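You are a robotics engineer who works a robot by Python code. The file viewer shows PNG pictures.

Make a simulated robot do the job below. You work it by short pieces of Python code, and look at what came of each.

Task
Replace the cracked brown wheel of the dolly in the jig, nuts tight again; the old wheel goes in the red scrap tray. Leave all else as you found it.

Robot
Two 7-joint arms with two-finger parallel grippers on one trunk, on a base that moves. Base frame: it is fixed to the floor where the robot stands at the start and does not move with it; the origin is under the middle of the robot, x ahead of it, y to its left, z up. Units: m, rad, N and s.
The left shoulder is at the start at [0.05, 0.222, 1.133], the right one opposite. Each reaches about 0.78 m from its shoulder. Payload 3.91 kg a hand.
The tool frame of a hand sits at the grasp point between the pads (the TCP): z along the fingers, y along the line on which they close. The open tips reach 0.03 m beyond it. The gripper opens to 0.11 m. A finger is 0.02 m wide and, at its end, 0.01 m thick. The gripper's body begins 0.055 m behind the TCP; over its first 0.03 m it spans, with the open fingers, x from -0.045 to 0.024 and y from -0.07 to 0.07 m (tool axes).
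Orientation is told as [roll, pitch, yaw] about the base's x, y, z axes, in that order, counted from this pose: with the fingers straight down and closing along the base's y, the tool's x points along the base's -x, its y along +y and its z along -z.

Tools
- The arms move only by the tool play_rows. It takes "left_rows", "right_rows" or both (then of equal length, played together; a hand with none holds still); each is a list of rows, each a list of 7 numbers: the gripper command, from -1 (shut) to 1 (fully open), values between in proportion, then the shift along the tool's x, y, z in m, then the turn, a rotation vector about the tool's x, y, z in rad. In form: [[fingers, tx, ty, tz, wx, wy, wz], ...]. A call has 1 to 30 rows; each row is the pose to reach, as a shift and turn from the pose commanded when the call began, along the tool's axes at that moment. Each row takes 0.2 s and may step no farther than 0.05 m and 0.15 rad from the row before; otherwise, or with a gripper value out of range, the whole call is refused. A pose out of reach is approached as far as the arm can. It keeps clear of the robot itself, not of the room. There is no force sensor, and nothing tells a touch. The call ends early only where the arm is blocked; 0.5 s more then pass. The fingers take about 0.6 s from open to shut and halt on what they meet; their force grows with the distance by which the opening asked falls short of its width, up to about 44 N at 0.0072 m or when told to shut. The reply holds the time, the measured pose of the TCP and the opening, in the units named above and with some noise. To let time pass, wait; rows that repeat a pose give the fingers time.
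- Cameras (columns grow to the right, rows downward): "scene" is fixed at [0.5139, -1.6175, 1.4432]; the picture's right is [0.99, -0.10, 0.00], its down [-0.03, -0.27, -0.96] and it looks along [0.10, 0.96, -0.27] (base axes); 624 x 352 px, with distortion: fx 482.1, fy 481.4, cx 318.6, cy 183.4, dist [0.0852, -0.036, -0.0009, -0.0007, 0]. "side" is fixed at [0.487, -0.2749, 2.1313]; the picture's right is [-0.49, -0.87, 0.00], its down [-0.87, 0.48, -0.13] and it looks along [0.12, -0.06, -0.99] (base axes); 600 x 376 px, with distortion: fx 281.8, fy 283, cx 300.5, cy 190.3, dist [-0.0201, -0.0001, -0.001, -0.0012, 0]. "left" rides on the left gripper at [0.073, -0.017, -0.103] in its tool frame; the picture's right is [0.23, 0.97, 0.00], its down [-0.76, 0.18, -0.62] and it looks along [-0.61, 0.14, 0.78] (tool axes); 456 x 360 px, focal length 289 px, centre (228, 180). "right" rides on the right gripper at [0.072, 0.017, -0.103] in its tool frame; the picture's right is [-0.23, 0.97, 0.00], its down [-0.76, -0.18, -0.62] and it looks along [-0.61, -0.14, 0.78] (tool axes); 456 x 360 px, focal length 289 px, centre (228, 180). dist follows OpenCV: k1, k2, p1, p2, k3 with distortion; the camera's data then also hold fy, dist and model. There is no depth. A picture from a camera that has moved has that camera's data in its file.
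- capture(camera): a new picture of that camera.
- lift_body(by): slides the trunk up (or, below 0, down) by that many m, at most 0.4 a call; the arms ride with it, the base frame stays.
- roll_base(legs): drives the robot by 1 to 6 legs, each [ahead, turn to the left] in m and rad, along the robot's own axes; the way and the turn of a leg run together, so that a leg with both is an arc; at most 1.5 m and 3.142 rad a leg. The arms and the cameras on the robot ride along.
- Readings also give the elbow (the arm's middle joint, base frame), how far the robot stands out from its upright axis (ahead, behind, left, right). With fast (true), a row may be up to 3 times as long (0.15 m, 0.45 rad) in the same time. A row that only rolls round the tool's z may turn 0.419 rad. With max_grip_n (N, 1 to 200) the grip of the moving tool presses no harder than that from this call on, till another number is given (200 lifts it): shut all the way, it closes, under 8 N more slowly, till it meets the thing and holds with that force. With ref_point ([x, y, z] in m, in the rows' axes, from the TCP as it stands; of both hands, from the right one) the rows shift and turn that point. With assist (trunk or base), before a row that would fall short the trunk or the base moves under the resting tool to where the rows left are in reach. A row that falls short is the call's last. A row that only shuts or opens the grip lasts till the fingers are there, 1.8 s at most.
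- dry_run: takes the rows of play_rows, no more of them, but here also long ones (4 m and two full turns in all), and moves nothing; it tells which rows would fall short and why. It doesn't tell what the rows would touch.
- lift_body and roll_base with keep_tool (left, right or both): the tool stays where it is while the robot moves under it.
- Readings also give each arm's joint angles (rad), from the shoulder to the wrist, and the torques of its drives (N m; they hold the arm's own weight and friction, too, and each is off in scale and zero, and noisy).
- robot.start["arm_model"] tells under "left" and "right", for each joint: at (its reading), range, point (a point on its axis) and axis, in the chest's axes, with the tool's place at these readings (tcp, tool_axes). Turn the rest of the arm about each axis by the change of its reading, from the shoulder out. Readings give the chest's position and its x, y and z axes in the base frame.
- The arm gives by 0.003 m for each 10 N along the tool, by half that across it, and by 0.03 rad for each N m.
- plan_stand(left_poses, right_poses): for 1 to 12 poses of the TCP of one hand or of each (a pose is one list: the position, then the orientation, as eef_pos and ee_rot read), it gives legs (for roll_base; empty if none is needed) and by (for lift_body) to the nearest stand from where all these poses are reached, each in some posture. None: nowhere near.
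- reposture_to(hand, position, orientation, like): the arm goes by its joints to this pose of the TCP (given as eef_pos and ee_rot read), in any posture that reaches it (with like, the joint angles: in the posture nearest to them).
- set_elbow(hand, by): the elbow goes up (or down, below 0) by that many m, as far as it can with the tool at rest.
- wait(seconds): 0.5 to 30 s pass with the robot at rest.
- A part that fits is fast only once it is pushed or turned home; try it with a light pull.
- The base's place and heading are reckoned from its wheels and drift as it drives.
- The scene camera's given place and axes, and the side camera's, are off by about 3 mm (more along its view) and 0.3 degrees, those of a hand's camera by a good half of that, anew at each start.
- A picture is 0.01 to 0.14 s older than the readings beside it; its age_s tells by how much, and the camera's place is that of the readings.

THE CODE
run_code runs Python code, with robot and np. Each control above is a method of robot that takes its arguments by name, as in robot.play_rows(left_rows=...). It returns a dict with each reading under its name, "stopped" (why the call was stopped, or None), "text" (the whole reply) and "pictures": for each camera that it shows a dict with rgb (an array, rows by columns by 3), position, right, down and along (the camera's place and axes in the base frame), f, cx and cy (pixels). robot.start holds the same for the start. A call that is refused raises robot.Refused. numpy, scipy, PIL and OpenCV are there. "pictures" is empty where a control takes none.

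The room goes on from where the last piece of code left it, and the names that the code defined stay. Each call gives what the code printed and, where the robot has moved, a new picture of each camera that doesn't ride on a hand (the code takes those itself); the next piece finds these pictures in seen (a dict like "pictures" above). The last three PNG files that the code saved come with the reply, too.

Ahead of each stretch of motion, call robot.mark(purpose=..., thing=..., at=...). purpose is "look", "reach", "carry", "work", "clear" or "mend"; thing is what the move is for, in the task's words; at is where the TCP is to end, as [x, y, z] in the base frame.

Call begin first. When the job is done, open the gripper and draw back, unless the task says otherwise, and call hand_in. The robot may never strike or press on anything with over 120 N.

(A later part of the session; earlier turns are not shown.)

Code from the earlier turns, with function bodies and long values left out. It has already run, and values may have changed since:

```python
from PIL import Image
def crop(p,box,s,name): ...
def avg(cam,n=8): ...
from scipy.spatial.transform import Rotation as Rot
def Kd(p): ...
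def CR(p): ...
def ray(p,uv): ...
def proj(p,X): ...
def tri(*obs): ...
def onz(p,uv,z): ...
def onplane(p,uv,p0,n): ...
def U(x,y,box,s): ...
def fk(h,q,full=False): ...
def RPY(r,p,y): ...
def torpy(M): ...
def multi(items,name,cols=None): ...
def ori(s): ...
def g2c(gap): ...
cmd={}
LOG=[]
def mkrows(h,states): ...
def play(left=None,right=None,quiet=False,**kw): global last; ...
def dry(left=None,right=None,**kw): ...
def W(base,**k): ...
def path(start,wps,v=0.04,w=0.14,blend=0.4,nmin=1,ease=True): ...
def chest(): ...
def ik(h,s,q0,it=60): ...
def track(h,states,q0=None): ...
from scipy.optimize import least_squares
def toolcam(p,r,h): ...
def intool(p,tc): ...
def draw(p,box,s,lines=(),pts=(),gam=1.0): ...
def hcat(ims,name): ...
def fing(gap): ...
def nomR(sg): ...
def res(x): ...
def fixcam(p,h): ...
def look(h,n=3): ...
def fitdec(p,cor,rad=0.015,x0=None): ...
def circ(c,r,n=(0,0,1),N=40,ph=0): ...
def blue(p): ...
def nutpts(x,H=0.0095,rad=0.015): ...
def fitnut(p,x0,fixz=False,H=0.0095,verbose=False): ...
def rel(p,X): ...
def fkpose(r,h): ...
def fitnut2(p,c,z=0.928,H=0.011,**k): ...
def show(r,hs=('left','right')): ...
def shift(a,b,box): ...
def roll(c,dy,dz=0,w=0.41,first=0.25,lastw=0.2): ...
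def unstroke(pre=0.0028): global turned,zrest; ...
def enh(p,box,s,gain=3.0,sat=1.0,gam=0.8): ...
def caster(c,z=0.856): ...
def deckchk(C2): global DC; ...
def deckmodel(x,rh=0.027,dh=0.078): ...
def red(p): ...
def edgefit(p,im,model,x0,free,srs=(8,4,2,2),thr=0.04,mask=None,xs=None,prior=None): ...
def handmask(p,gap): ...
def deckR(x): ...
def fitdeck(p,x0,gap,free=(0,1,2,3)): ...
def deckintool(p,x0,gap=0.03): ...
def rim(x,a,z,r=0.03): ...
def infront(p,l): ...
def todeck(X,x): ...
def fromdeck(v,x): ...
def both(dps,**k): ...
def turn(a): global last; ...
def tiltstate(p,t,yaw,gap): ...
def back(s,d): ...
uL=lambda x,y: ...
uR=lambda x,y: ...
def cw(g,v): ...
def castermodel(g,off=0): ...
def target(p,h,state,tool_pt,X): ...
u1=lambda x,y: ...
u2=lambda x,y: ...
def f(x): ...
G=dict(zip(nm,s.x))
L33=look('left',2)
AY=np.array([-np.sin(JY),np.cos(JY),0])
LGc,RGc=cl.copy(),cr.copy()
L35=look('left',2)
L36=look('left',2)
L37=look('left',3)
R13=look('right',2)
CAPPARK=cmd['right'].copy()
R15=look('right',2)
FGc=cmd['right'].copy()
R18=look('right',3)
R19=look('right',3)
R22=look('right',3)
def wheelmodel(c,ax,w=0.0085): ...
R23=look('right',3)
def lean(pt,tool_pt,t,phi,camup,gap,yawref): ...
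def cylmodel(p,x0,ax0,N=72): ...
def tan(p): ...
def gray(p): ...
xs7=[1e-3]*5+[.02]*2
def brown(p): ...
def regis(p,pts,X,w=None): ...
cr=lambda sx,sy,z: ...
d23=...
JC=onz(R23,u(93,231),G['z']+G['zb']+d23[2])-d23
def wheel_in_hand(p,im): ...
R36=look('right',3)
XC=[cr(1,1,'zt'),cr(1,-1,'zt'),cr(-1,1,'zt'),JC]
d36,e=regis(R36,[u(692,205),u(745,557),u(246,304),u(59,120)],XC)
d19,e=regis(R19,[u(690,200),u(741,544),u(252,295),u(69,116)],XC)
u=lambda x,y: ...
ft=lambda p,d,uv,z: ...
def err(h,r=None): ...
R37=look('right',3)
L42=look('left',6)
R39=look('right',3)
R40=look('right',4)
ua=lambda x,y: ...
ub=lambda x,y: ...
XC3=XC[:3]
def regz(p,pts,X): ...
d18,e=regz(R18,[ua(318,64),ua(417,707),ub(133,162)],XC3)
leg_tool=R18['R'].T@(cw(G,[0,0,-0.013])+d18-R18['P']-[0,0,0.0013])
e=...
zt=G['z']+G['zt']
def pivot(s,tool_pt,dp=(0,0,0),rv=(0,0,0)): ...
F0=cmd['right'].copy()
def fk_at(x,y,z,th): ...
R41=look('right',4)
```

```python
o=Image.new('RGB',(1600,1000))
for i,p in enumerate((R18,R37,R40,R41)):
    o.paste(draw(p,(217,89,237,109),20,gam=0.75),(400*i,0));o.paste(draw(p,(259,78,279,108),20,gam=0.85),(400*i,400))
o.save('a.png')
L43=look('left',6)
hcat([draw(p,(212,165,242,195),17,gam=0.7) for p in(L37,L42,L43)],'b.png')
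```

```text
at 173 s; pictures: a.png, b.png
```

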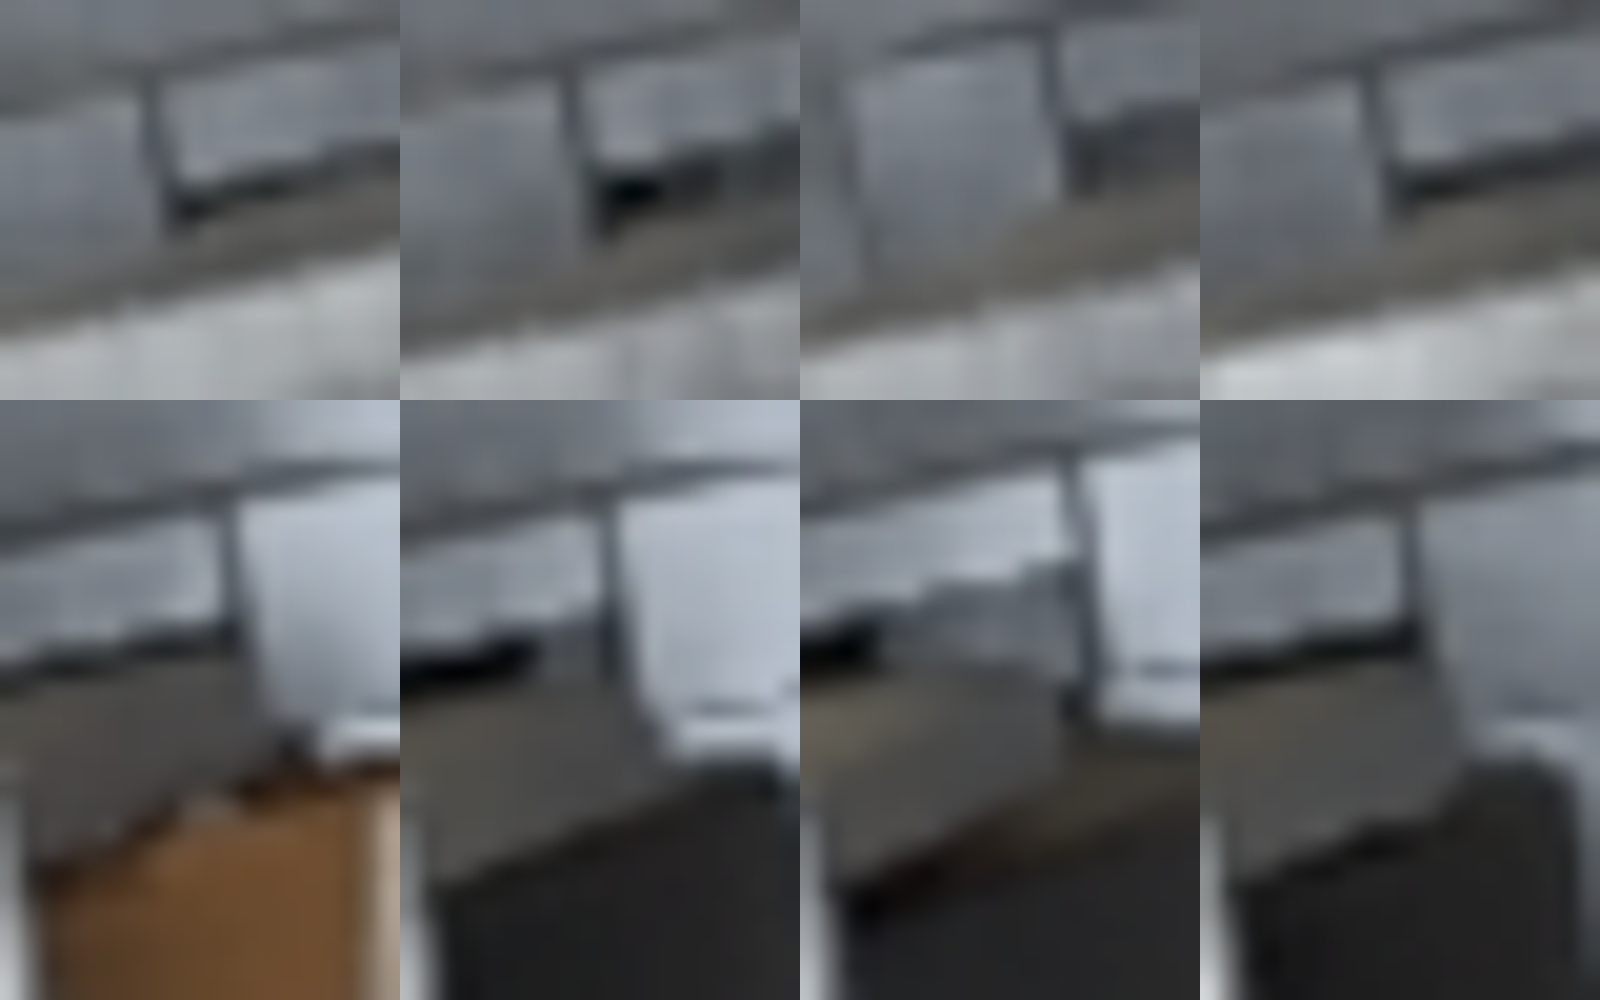

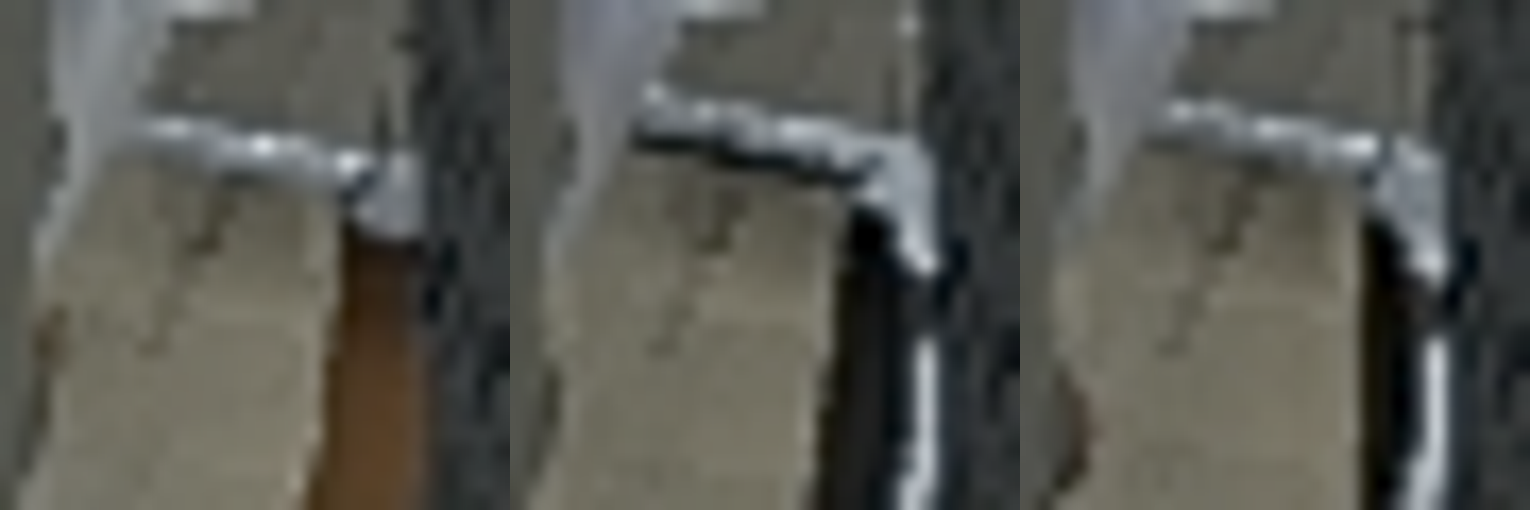

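```python
robot.mark(purpose='carry',thing='fork onto the new wheel',at=(FGc[:3]+[0.0005,0.0008,0.001]).round(3).tolist())
play(right=[fk_at(0.3,0.05,5.4,0.075),fk_at(0.3,0.05,3.8,0.045),fk_at(0.2,0.05,2.0,0.018),fk_at(0.1,0.05,0.3,0.0)])
print(err('right'))
R42=look('right',4);L44=look('left',4)
hcat([draw(p,(180,60,295,165),7,gam=0.8) for p in(R18,R42)],'a.png')
hcat([draw(p,(205,160,245,215),14,gam=0.7) for p in(L37,L44)],'b.png')
```

```text
right t 173.9 cmd [ 0.4994 -0.0707  0.9374  0.35   -0.0021 -1.5768  0.    ] 
    err mm [-0.5  1.   1.9] fk [-1.6 -0.1  1.7] rot err [-0.002 -0.006  0.002] [-0.002 -0.004  0.001] gap 0.006 
    q [1.316, 1.271, -1.337, 2.381, -1.59, 1.272, -0.127] tq [5.3, 2.08, 3.58, -0.14, -0.18, -0.11, -0.08]
[-1.0926  0.4731  1.8159]
at 174 s; pictures: scene, side, a.png, b.png
```

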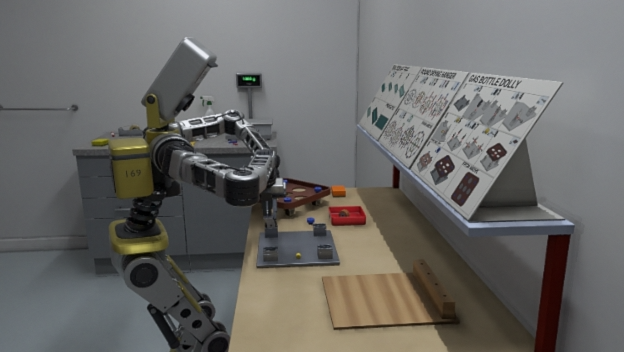

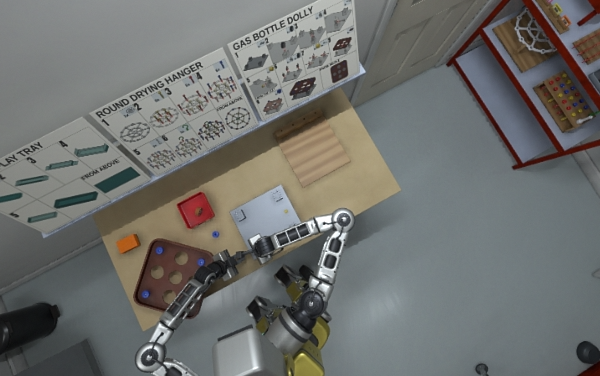

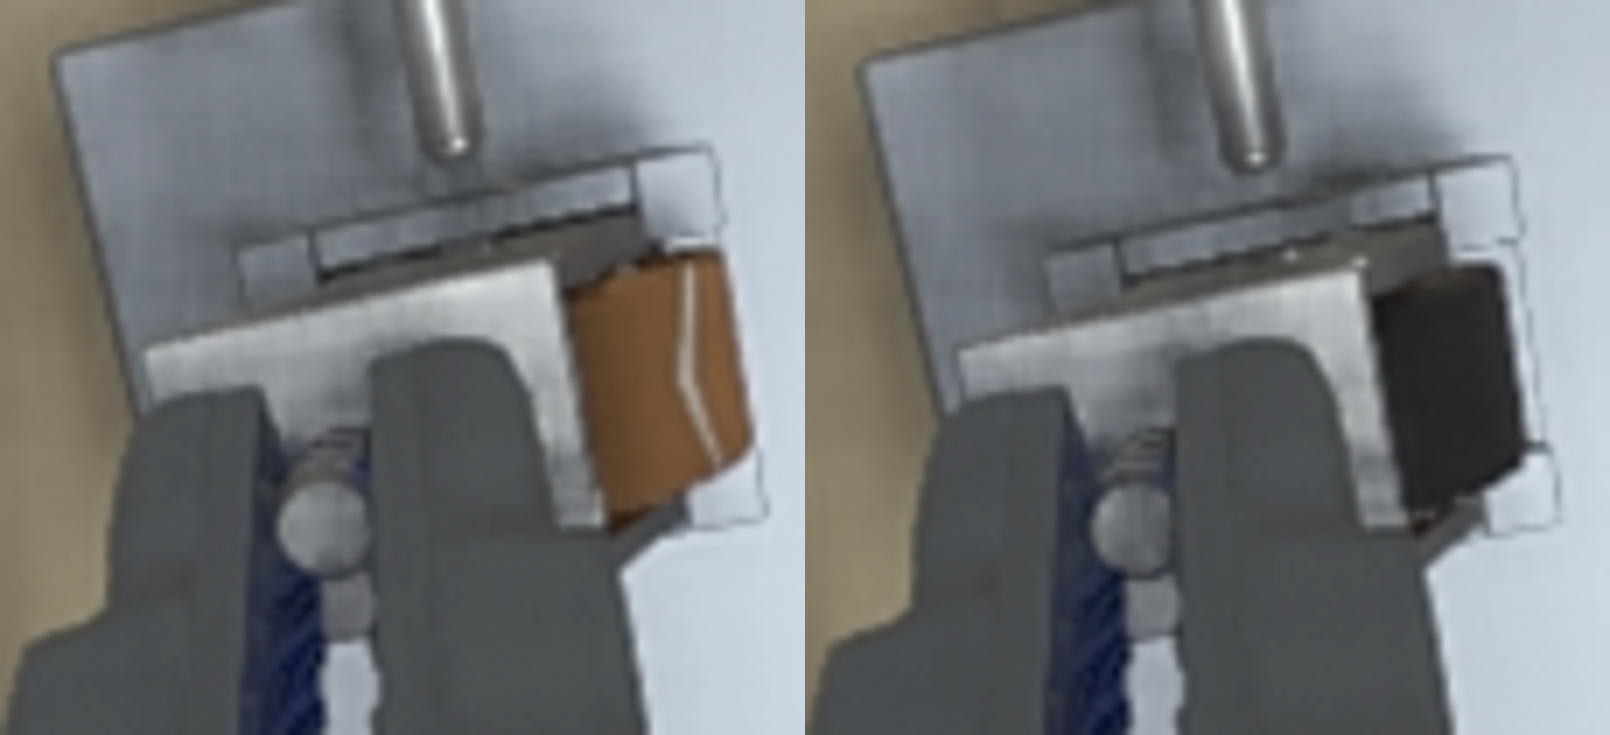

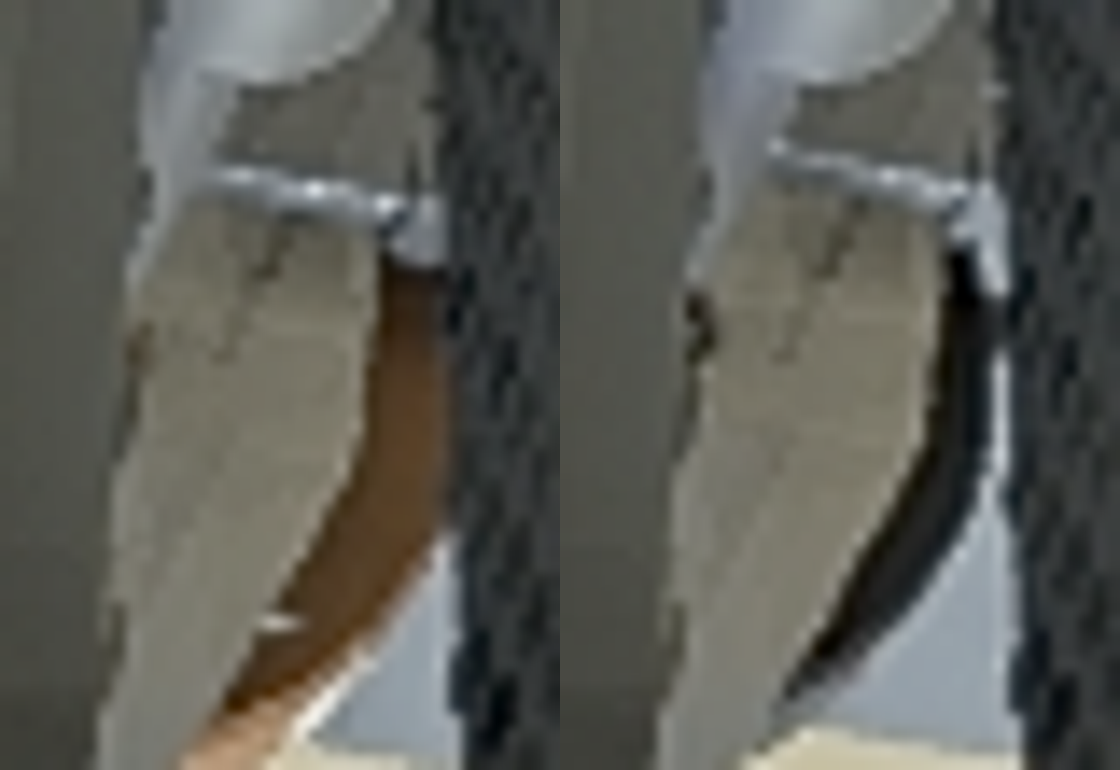

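```python
def shifted(p,d):
    q=dict(p);q['position']=p['position']-d;return q
u7=lambda x,y:U(x,y,(180,60),7)
d42,e=regz(R42,[u7(710,155),u7(757,527),u7(240,257)],XC3);print(d42,e)
d18b,e=regz(R18,[u7(713,147),u7(768,518),u7(235,248)],XC3);print(d18b,e)
u6=lambda x,y:U(x,y,(140,10),6)
d22,e=regz(R22,[u6(708,402),u6(771,712),u6(356,797),u6(430,854),u6(775,788),u6(219,470)],[cr(1,1,'zt'),cr(1,-1,'zt'),cr(-1,-1,'zt'),cr(-1,-1,'zb'),cr(1,-1,'zb'),JC]);print(d22,e)
hcat([draw(R18,(232,66,256,90),16),draw(R42,(232,66,256,90),16),draw(R22,(208,56,232,80),16),draw(R23,(211,74,235,98),16)],'a.png')
o0=cw(G,[0,0,0])
for nm_,ob in[('22/18',[(shifted(R22,d22),u6(485,382)),(shifted(R18,d18b),u7(453,149))]),('23/18',[(shifted(R23,d23),U(293,184,(150,45),4)),(shifted(R18,d18b),u7(453,149))]),('23/42',[(shifted(R23,d23),U(293,184,(150,45),4)),(shifted(R42,d42),u7(451,161))])]:
    X,e=tri(*ob);print(nm_,(X-o0)*1000,e)
ul=lambda x,y:U(x,y,(165,65),6)
XL=[cr(-1,1,'zb'),cr(1,1,'zb'),cr(-1,1,'zt')]
for p,pts in((L33,[ul(175,77),ul(606,176),ul(114,381)]),(L35,[ul(175,103),ul(597,203),ul(115,403)]),(L36,[ul(168,122),ul(585,217),ul(107,420)])):
    d,e=regz(p,pts,XL);print(d,e,'axis pt in tool',p['R'].T@(cw(G,[0,0,0])+d-p['P'])*1000,p['R'].T@AY)
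hcat([draw(p,(170,60,330,200),5,gam=0.7) for p in(L36,L44)],'b.png')
```

```text
[0.0016 0.0018 0.0013] [-0.4  0.4  0.4 -0.6 -0.   0.3]
[0.0003 0.001  0.0018] [-0.2 -0.2 -0.1 -0.3  0.4  0.5]
[0.002  0.0007 0.0009] [ 0.3 -0.1 -0.6 -0.3  0.2 -0.3 -0.1  0.5  0.2 -0.   0.   0.4]
22/18 [-0.2058 21.1735 -0.6692] [0.0001, 0.0001]
23/18 [-0.4257 21.1425 -1.6256] [0.0001, 0.0001]
23/42 [-0.5258 21.0913 -1.5538] [0.0, 0.0]
[-0.0006 -0.0003  0.0002] [-0.  -0.2 -0.1  0.   0.1  0.2] axis pt in tool [-22.9834  -1.0347  37.3502] [ 0.8547  0.0008 -0.5191]
[-0.0005  0.      0.0007] [-0.   0.  -0.3 -0.5  0.3  0.4] axis pt in tool [-26.66    -0.6224  39.9649] [ 0.8507 -0.0003 -0.5256]
[-0.0018 -0.0002  0.0012] [-0.1 -0.1 -0.2 -0.1  0.3  0.2] axis pt in tool [-28.9695  -1.1227  40.8655] [ 0.85   -0.0015 -0.5267]
at 174 s; pictures: a.png, b.png
```

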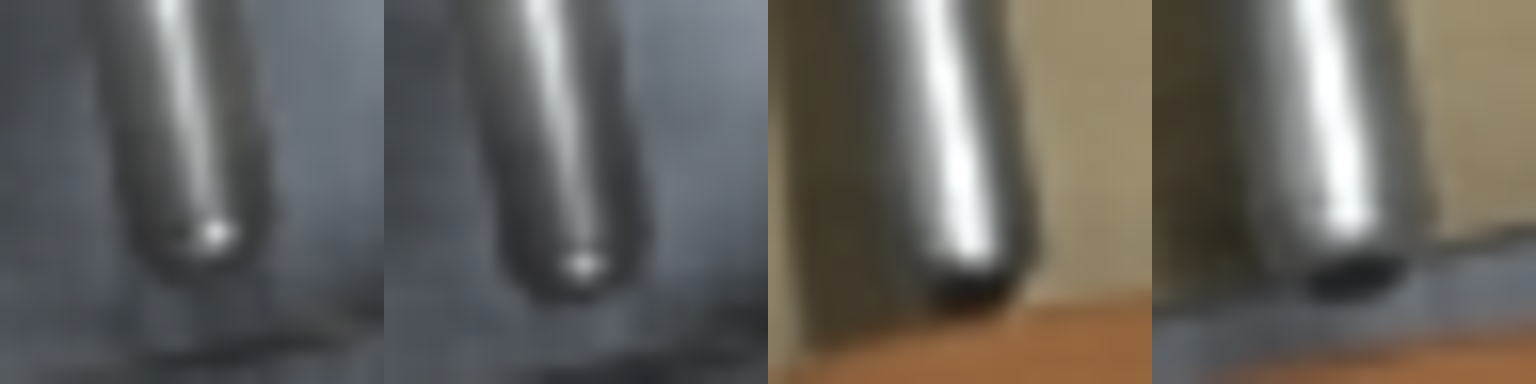

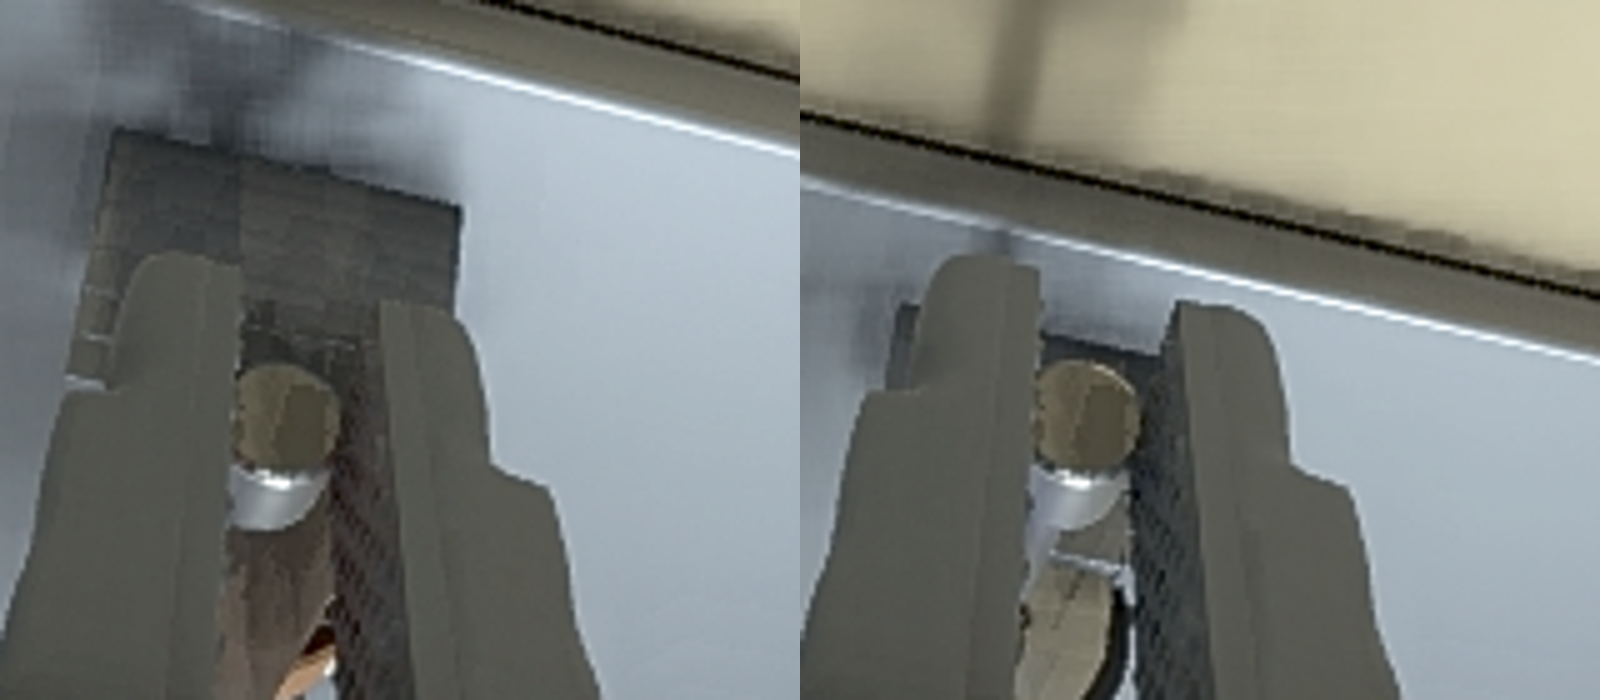

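```python
hcat([draw(R19,(205,0,265,90),8,gam=0.8),draw(R36,(205,0,265,90),8,gam=0.8),draw(R22,(185,0,245,90),8,gam=0.8)],'a.png')
hcat([draw(p,(208,125,245,175),14,gam=0.7) for p in(L33,L36,L44)],'b.png')
```

```text
at 174 s; pictures: a.png, b.png
```

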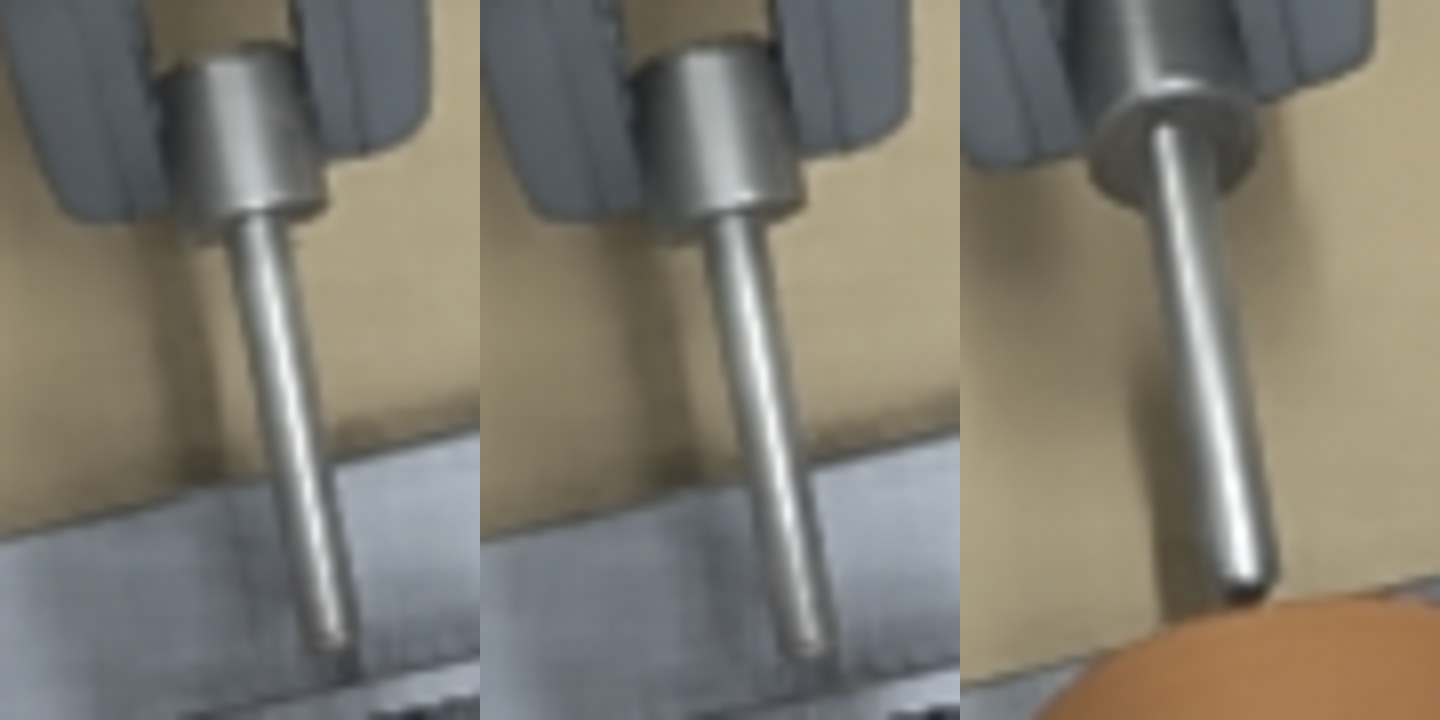

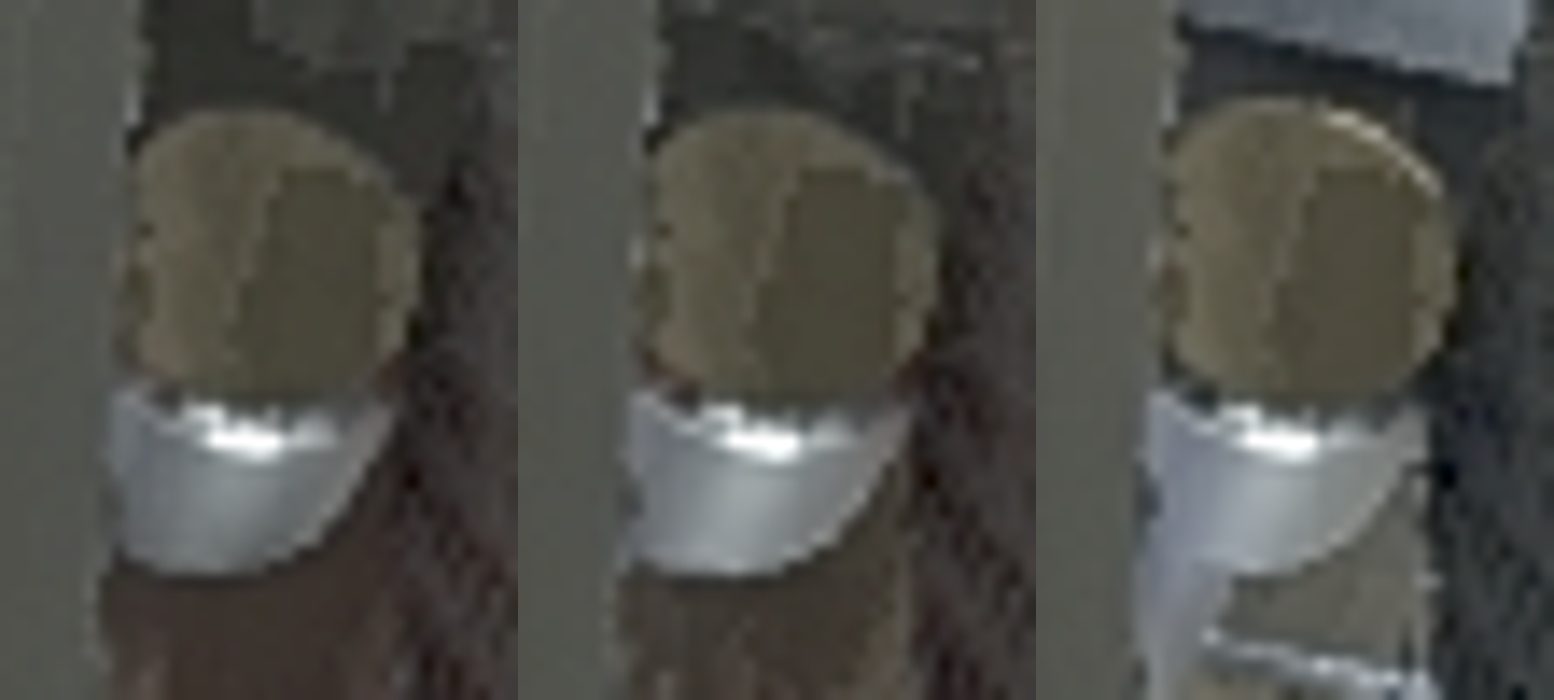

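```python
for p,d,root,tip in((R19,d19,(255,222),(331,652)),(R36,d36,(731-480,218),(808-480,657))):
    a=tri((shifted(p,d),U(*root,(205,0),8)),(shifted(R22,d22),U(213,148,(185,0),8)));b=tri((shifted(p,d),U(*tip,(205,0),8)),(shifted(R22,d22),U(1245-960,592,(185,0),8)))
    print('root',(a[0]-o0)*1000,a[1],'tip',(b[0]-o0)*1000,b[1],'dir',(a[0]-b[0])/np.linalg.norm(a[0]-b[0]))
# holes of the fork and old wheel, from the right camera
d13,e=regz(R13,[U(x-810,y,(140,0),5) for x,y in[(1345,10),(1404,358),(995,447),(1076,492),(1406,419)]],[cr(1,1,'zt'),cr(1,-1,'zt'),cr(-1,-1,'zt'),cr(-1,-1,'zb'),cr(1,-1,'zb')]);print(d13,e)
print('fork hole',(onplane(shifted(R13,d13),U(1177-810,344,(140,0),5),cw(G,[0,-0.0127,0]),AY)-o0)*1000)
# left-camera check: cradle top edge and corner now against in-hole pictures
ul=lambda x,y:U(x,y,(170,60),5)
print(onplane(L44,ul(899-800,302),cr(-1,1,'zb'),AY)-cr(-1,1,'zb'))
for p in(L33,L35,L36,L37,L44): print(p['P']-LGc[:3],Rot.from_matrix(p['R']@ori(LGc).T).as_rotvec())
print(np.mean([np.array(r['left_eef_pos'])-c_['left'][:3] for c_,r in LOG[-25:]],0),np.mean([fkpose(r,'left')[0]-c_['left'][:3] for c_,r in LOG[-25:]],0))
```

```text
root [ 0.474  56.8565  1.1764] [0.0001, 0.0001] tip [-0.292  20.1801  0.901 ] [0.0002, 0.0002] dir [0.0209 0.9998 0.0075]
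root [ 0.4113 57.0104  0.9602] [0.0001, 0.0001] tip [-0.3707 20.3689  0.5254] [0.0002, 0.0002] dir [0.0213 0.9997 0.0119]
[0.0011 0.0006 0.0004] [-0.4  0.  -0.1 -0.6  0.5  0.1 -0.3  0.4  0.3  0.2]
fork hole [ -0.0532 -12.6997   0.8729]
[-0.0018  0.      0.0026]
[0.0013 0.0006 0.0012] [ 0.0042 -0.0041  0.0008]
[0.001  0.0056 0.0016] [-0.0035 -0.0058 -0.0003]
[0.0003 0.0078 0.0016] [-0.0048 -0.0043 -0.0015]
[-0.0005  0.0459 -0.0001] [ 0.0043 -0.0032 -0.0014]
[-0.0004  0.0443  0.0013] [ 0.0036 -0.0033 -0.0019]
[ 0.0012 -0.0001 -0.0003] [ 0.0013 -0.0005  0.0005]
at 174 s; pictures: none, as the robot has not moved
```

```python
robot.mark(purpose='work',thing='axle: push through fork and new wheel',at=(LGc[:3]+[0,0,0.0013]).round(3).tolist())
def la(d,x=0.1,z=1.4): return W(LGc,dp=AY*d*1e-3+[x*1e-3,0,z*1e-3])
rr=W(cmd['right'],dz=0.0008)
play(left=[la(43),la(40),la(37.5),la(35.5)],right=[rr]*4)
print(err('left'),err('right'))
R43=look('right',3);L45=look('left',3)
hcat([draw(R43,(200,40,295,135),8,gam=0.8),draw(L45,(205,150,245,205),14,gam=0.7)],'a.png')
```

```text
left t 175.1 cmd [ 0.5099  0.013   0.8927 -0.55    0.0033  4.7064  0.    ] 
    err mm [-0.4 -0.6 -0. ] fk [ 0.3 -0.2 -0.2] rot err [ 0.005 -0.004  0.   ] [ 0.004 -0.006  0.001] gap 0.0124 
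    q [1.733, 0.105, -1.998, 1.618, -1.042, 0.696, 2.433] tq [15.78, -1.05, 5.99, -0.04, 0.36, -0.43, -0.14]
right t 175.1 cmd [ 0.4994 -0.0707  0.9382  0.35   -0.0021 -1.5768  0.    ] 
    err mm [-0.2  1.   1.2] fk [-1.9  0.1  0.6] rot err [-0.003 -0.003  0.004] [-0.003 -0.     0.005] gap 0.006 
    q [1.316, 1.269, -1.337, 2.379, -1.585, 1.274, -0.131] tq [6.09, 1.62, 4.25, -0.14, -0.43, -0.21, 0.02]
[-0.0245 -0.3908 -0.1285] [-1.0913  0.5729  0.9049]
at 175 s; pictures: scene, side, a.png
```

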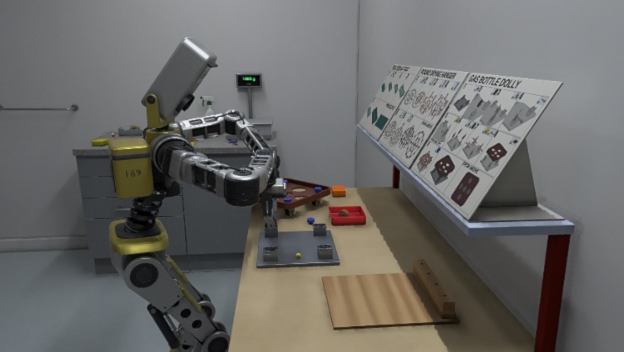

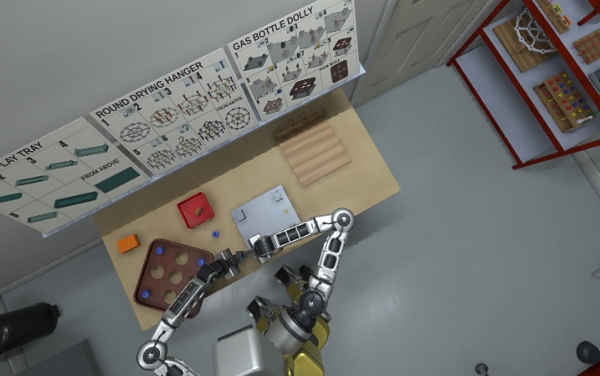

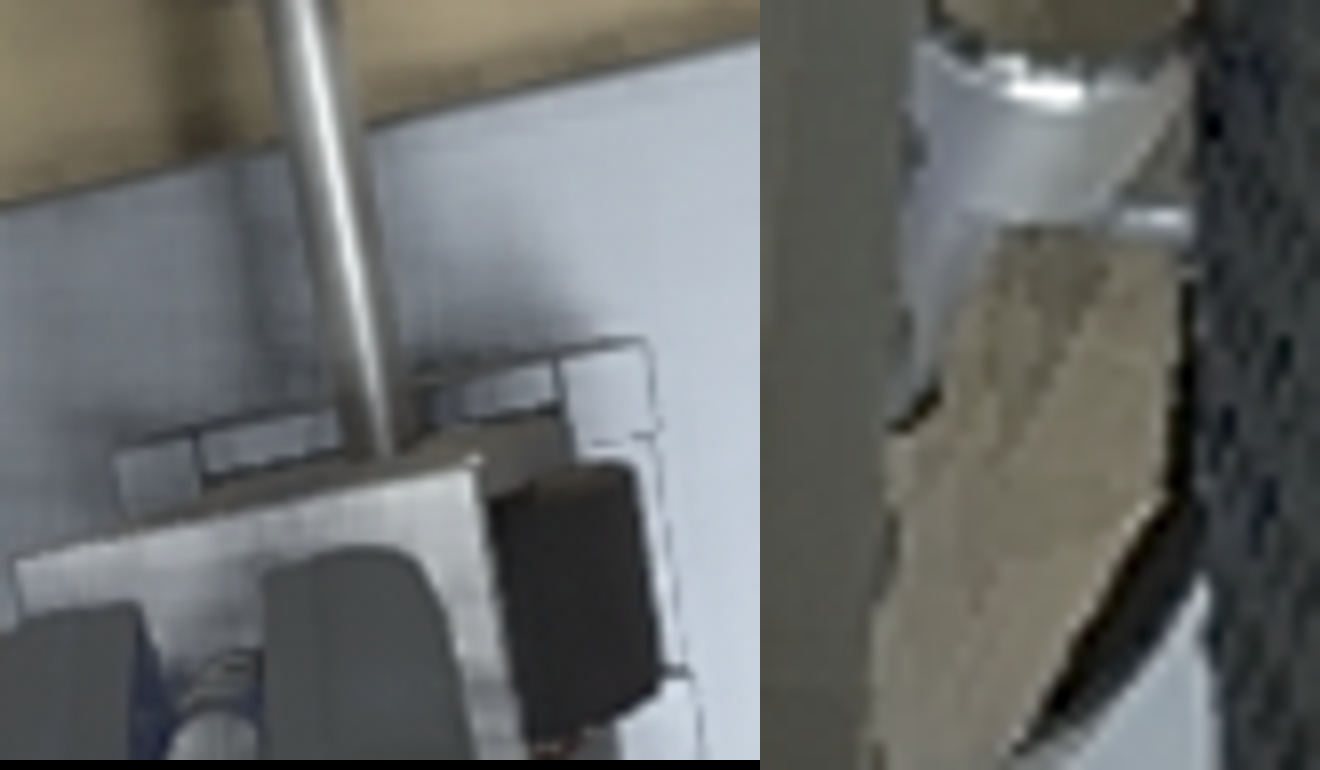

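```python
play(left=[la(33.5,0.1,1.7),la(31.5,0.1,1.7),la(29.5,0.1,1.7)])
e=err('left');print(e)
R44=look('right',3)
if e[1]<1.5:
    play(left=[la(d,0.5,1.8) for d in(25,20,16,13.5,11.5)])
    e=err('left');print(e)
    R45=look('right',3)
    hcat([draw(p,(200,20,295,150),7,gam=0.8) for p in(R44,R45)],'a.png')
else: draw(R44,(200,20,295,150),7,gam=0.8).save('a.png')
```

```text
left t 176.0 cmd [ 0.5098  0.007   0.893  -0.55    0.0033  4.7064  0.    ] 
    err mm [1.1 1.1 1. ] fk [ 0.1 -0.6 -1. ] rot err [ 0.002 -0.006  0.   ] [ 0.001 -0.006 -0.001] gap 0.0124 
    q [1.731, 0.087, -1.997, 1.609, -1.042, 0.691, 2.44] tq [13.88, -0.88, 6.02, -0.25, 0.36, -0.29, -0.15]
[ 0.5998  0.2505 -0.0041]
left t 177.5 cmd [ 0.5101 -0.011   0.8931 -0.55    0.0033  4.7064  0.    ] 
    err mm [ 2.1 -0.4  0.8] fk [-0.2 -0.5 -0.3] rot err [ 0.003 -0.004 -0.003] [ 0.004 -0.004 -0.003] gap 0.0124 
    q [1.733, 0.033, -1.993, 1.58, -1.04, 0.688, 2.468] tq [15.17, 0.58, 5.93, -0.62, 0.26, -0.58, -0.08]
[ 0.93   -0.4498  0.2209]
at 178 s; pictures: scene, side, a.png
```

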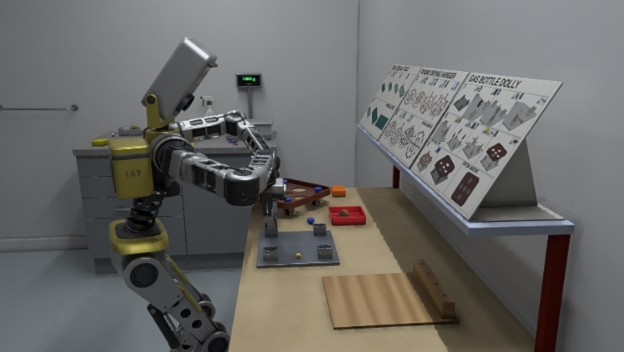

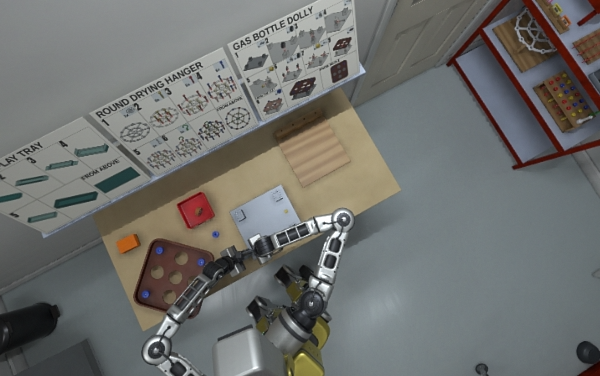

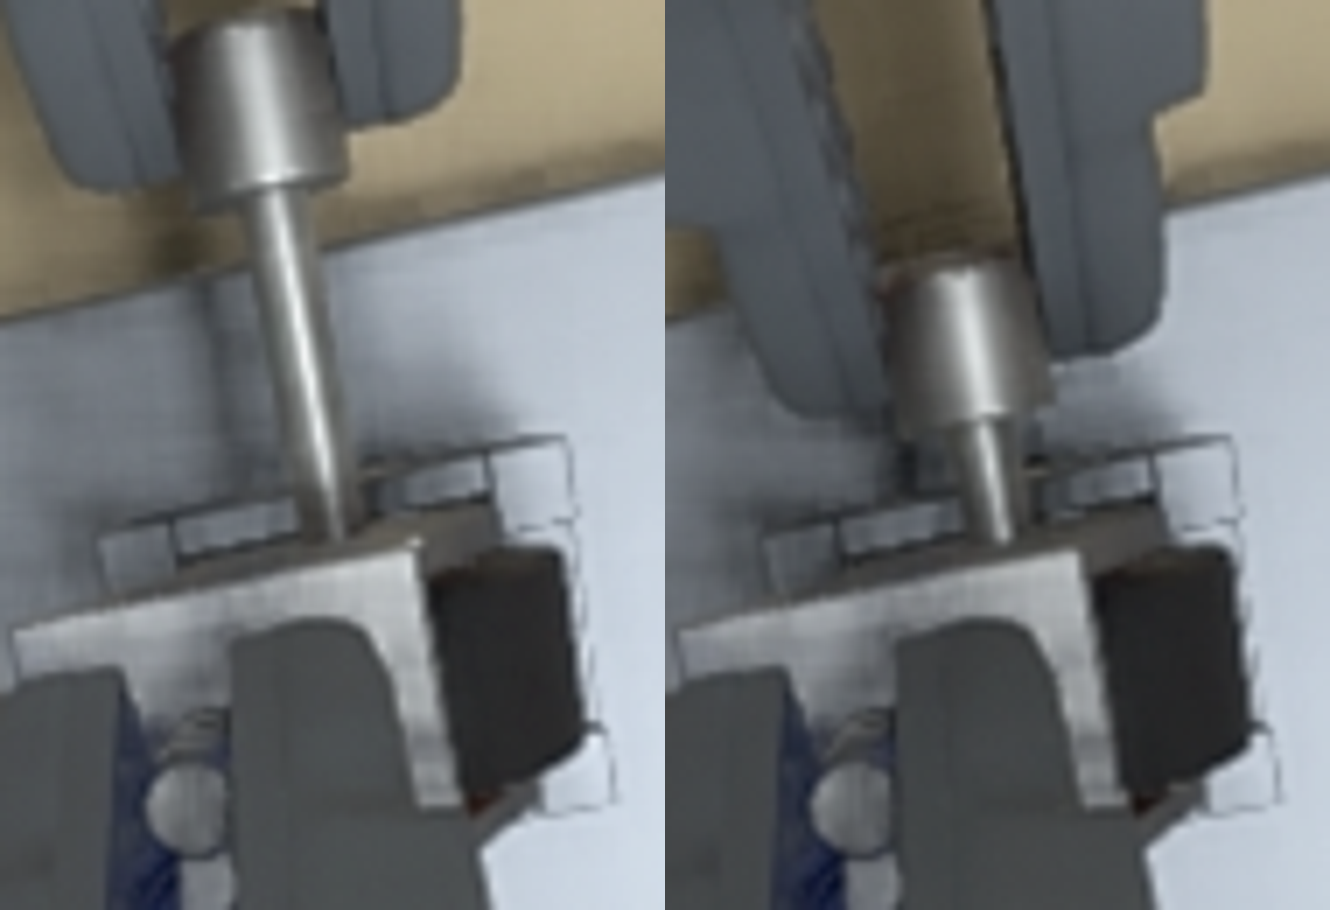

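```python
sl=[la(d,0.6,1.8) for d in(8,4.5,2,0.5,-0.2)]
t=dry(left=sl);print(t);assert 'every row' in t
play(left=sl)
print(err('left'))
R46=look('right',3);L46=look('left',3)
hcat([draw(R46,(200,40,295,150),7,gam=0.8),draw(L46,(165,65,295,205),5,gam=0.7),draw(L33,(165,65,295,205),5,gam=0.7)],'a.png')
```

```text
every row is in reach
left t 178.6 cmd [ 0.5101 -0.0227  0.8931 -0.55    0.0033  4.7064  0.    ] 
    err mm [ 1.2  1.6 -0.1] fk [ 0.3  1.1 -0.9] rot err [ 0.007 -0.003 -0.005] [ 0.006 -0.002 -0.003] gap 0.0124 
    q [1.731, 0.0, -1.991, 1.557, -1.038, 0.689, 2.482] tq [15.3, -1.08, 7.39, -1.07, 0.39, -0.97, -0.06]
[ 0.7074  1.375  -0.5086]
at 179 s; pictures: scene, side, a.png
```

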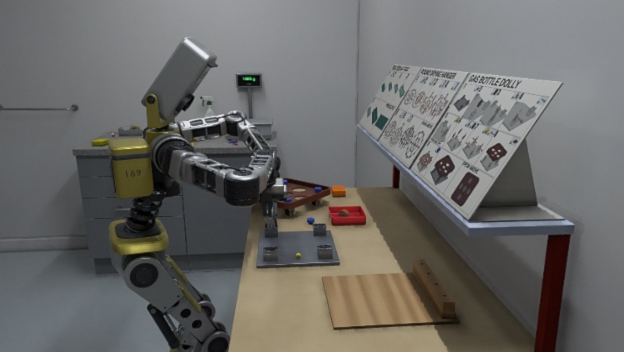

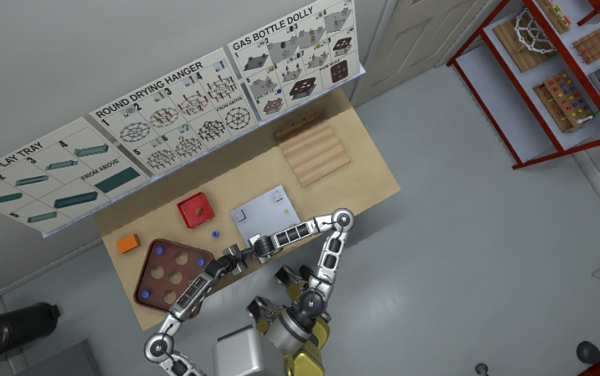

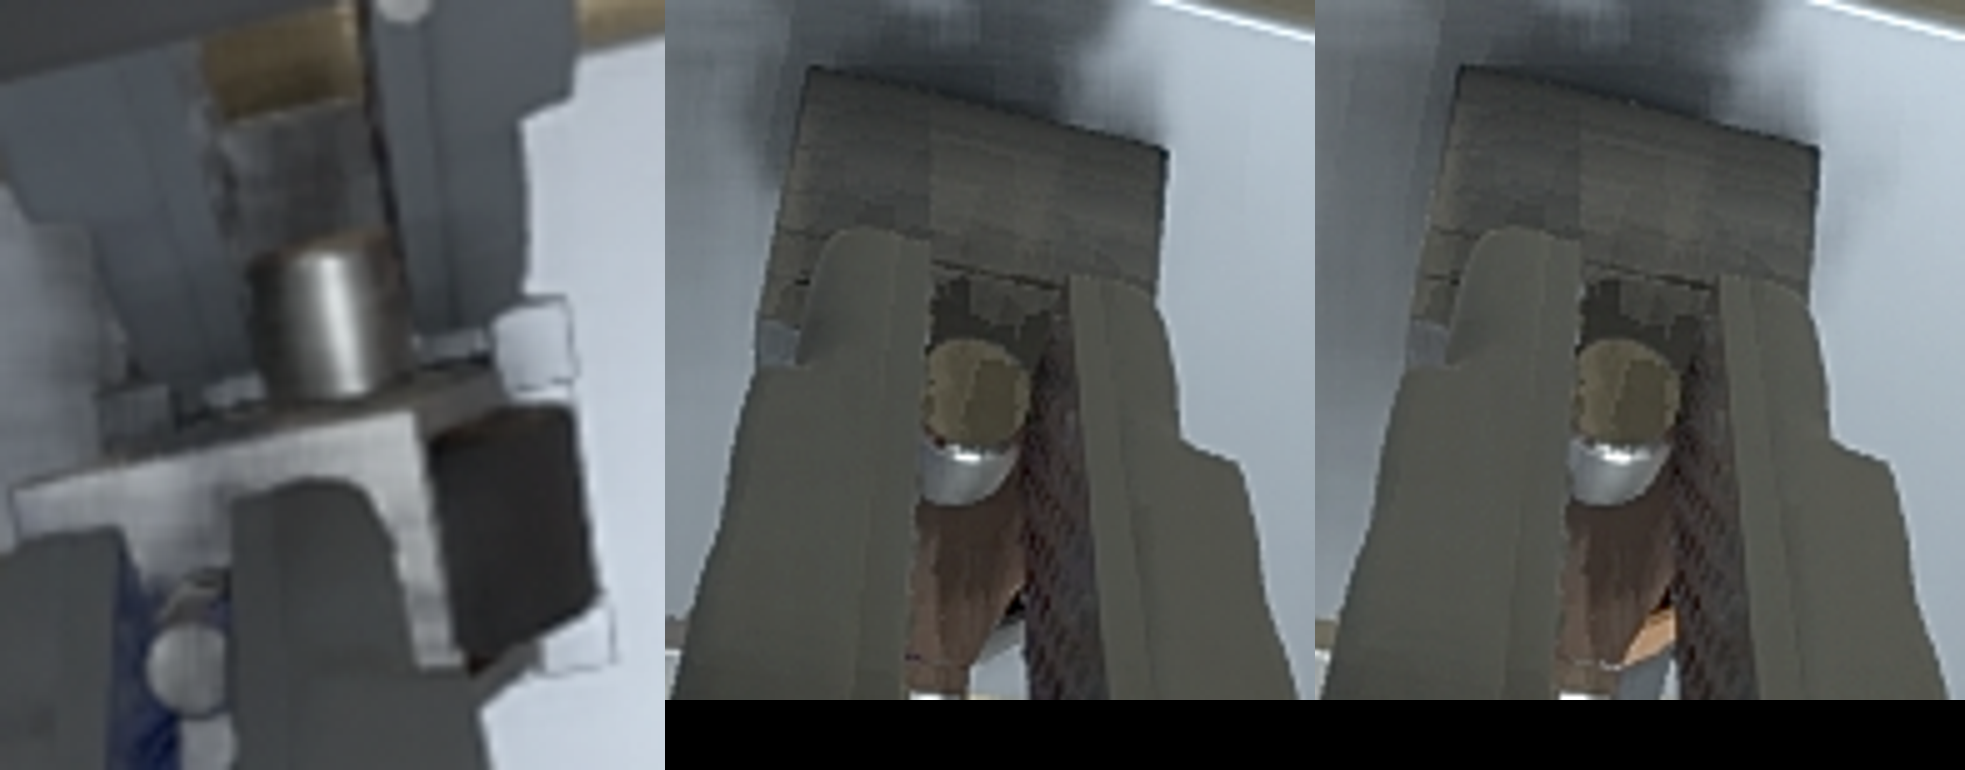

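```python
def yel(p):
    a=p['rgb'].astype(float)+10;return -((a[...,0]+a[...,1])/2-a[...,2])/(a.sum(2)/1.5)
def fitcap(p,c,free=(0,1,2,5),gap=0.026,prior=None,hw=0.0069):
    x0=np.r_[c,0.0071,hw,0,0]
    return edgefit(p,yel(p),cylmodel(p,x0,AY,N=40),x0,list(free),xs=xs7,thr=0.05,srs=(6,3,2,2),mask=handmask(p,gap),prior=prior)
x,e,n=fitcap(R15,[0.591,-0.255,0.8376],free=(0,1,4,5));print(x,e,n,rel(R15,x)*1000,R15['P']-CAPPARK[:3])
CAP=x[:3].copy();HW=x[4]
tcap=0.28
def captool(t,dy,dz):
    "cap centre in the tool frame when the finger's inner corner is at (dy,dz) from it"
    return np.array([0.01,0,0.0297])-ori(tiltstate([0,0,0],t,-np.pi/2,0)).T@(AY*dy+[0,0,dz])
CT=captool(tcap,0.0052,-0.0003);print(CT)
CG=tiltstate([0,0,0],tcap,-0.5*np.pi,0.026);CG[:3]=CAP-ori(CG)@CT-(R15['P']-CAPPARK[:3])*0.5
robot.mark(purpose='reach',thing='yellow axle cap',at=CG[:3].round(3).tolist())
c=cmd['right'];o_=W(c,gap=0.022)
sr=[o_]+path(o_,[W(o_,dp=[0,-0.012,0.035]),W(CG,dz=0.085),W(CG,dz=0.02)],v=0.035,blend=0.5)
sl=[la(0.7,0.8,1.5)]
t=dry(left=sl,right=sr+[CG]);print(t);assert 'every row' in t
play(left=sl,right=sr)
R47=look('right',3)
x,e,n=fitcap(R47,CAP,free=(0,1,5),hw=HW);print(x,e,n,R47['P']-cmd['right'][:3])
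draw(R47,(170,60,290,170),8,[circ(x[:3]+AY*d,0.0071,n=AY) for d in(-HW,HW)],gam=0.8).save('a.png')
```

```text
[ 0.5906 -0.254   0.8376  0.0071  0.0065  0.0101  0.    ] 0.24 52 [ 3.1073  0.7425 28.677 ] [-0.0002 -0.0014  0.0008]
[0.0051 0.     0.028 ]
every row is in reach
left t 182.0 cmd [ 0.5103 -0.0218  0.8928 -0.55    0.0033  4.7064  0.    ] 
    err mm [0.9 0.3 0.1] fk [ 0.6 -0.1  0.2] rot err [ 0.004 -0.003 -0.004] [ 0.003 -0.004 -0.001] gap 0.0124 
    q [1.733, 0.002, -1.991, 1.56, -1.038, 0.684, 2.484] tq [15.15, 0.28, 6.41, -0.72, 0.36, -0.46, -0.12]
right t 182.0 cmd [ 0.5906 -0.266   0.8827  0.28   -0.0017 -1.5768  0.026 ] 
    err mm [0.3 0.6 1. ] fk [-0.5  0.2  0.1] rot err [-0.002  0.001 -0.005] [-0.001  0.    -0.003] gap 0.0258 
    q [1.14, 1.628, -1.368, 1.92, -1.389, 1.187, -0.988] tq [5.2, 3.54, 5.93, 0.19, 0.32, -0.09, -0.01]
[ 0.5916 -0.2542  0.8376  0.0071  0.0065  0.0028  0.    ] 0.26 52 [0.001  0.0006 0.0011]
at 182 s; pictures: scene, side, a.png
```

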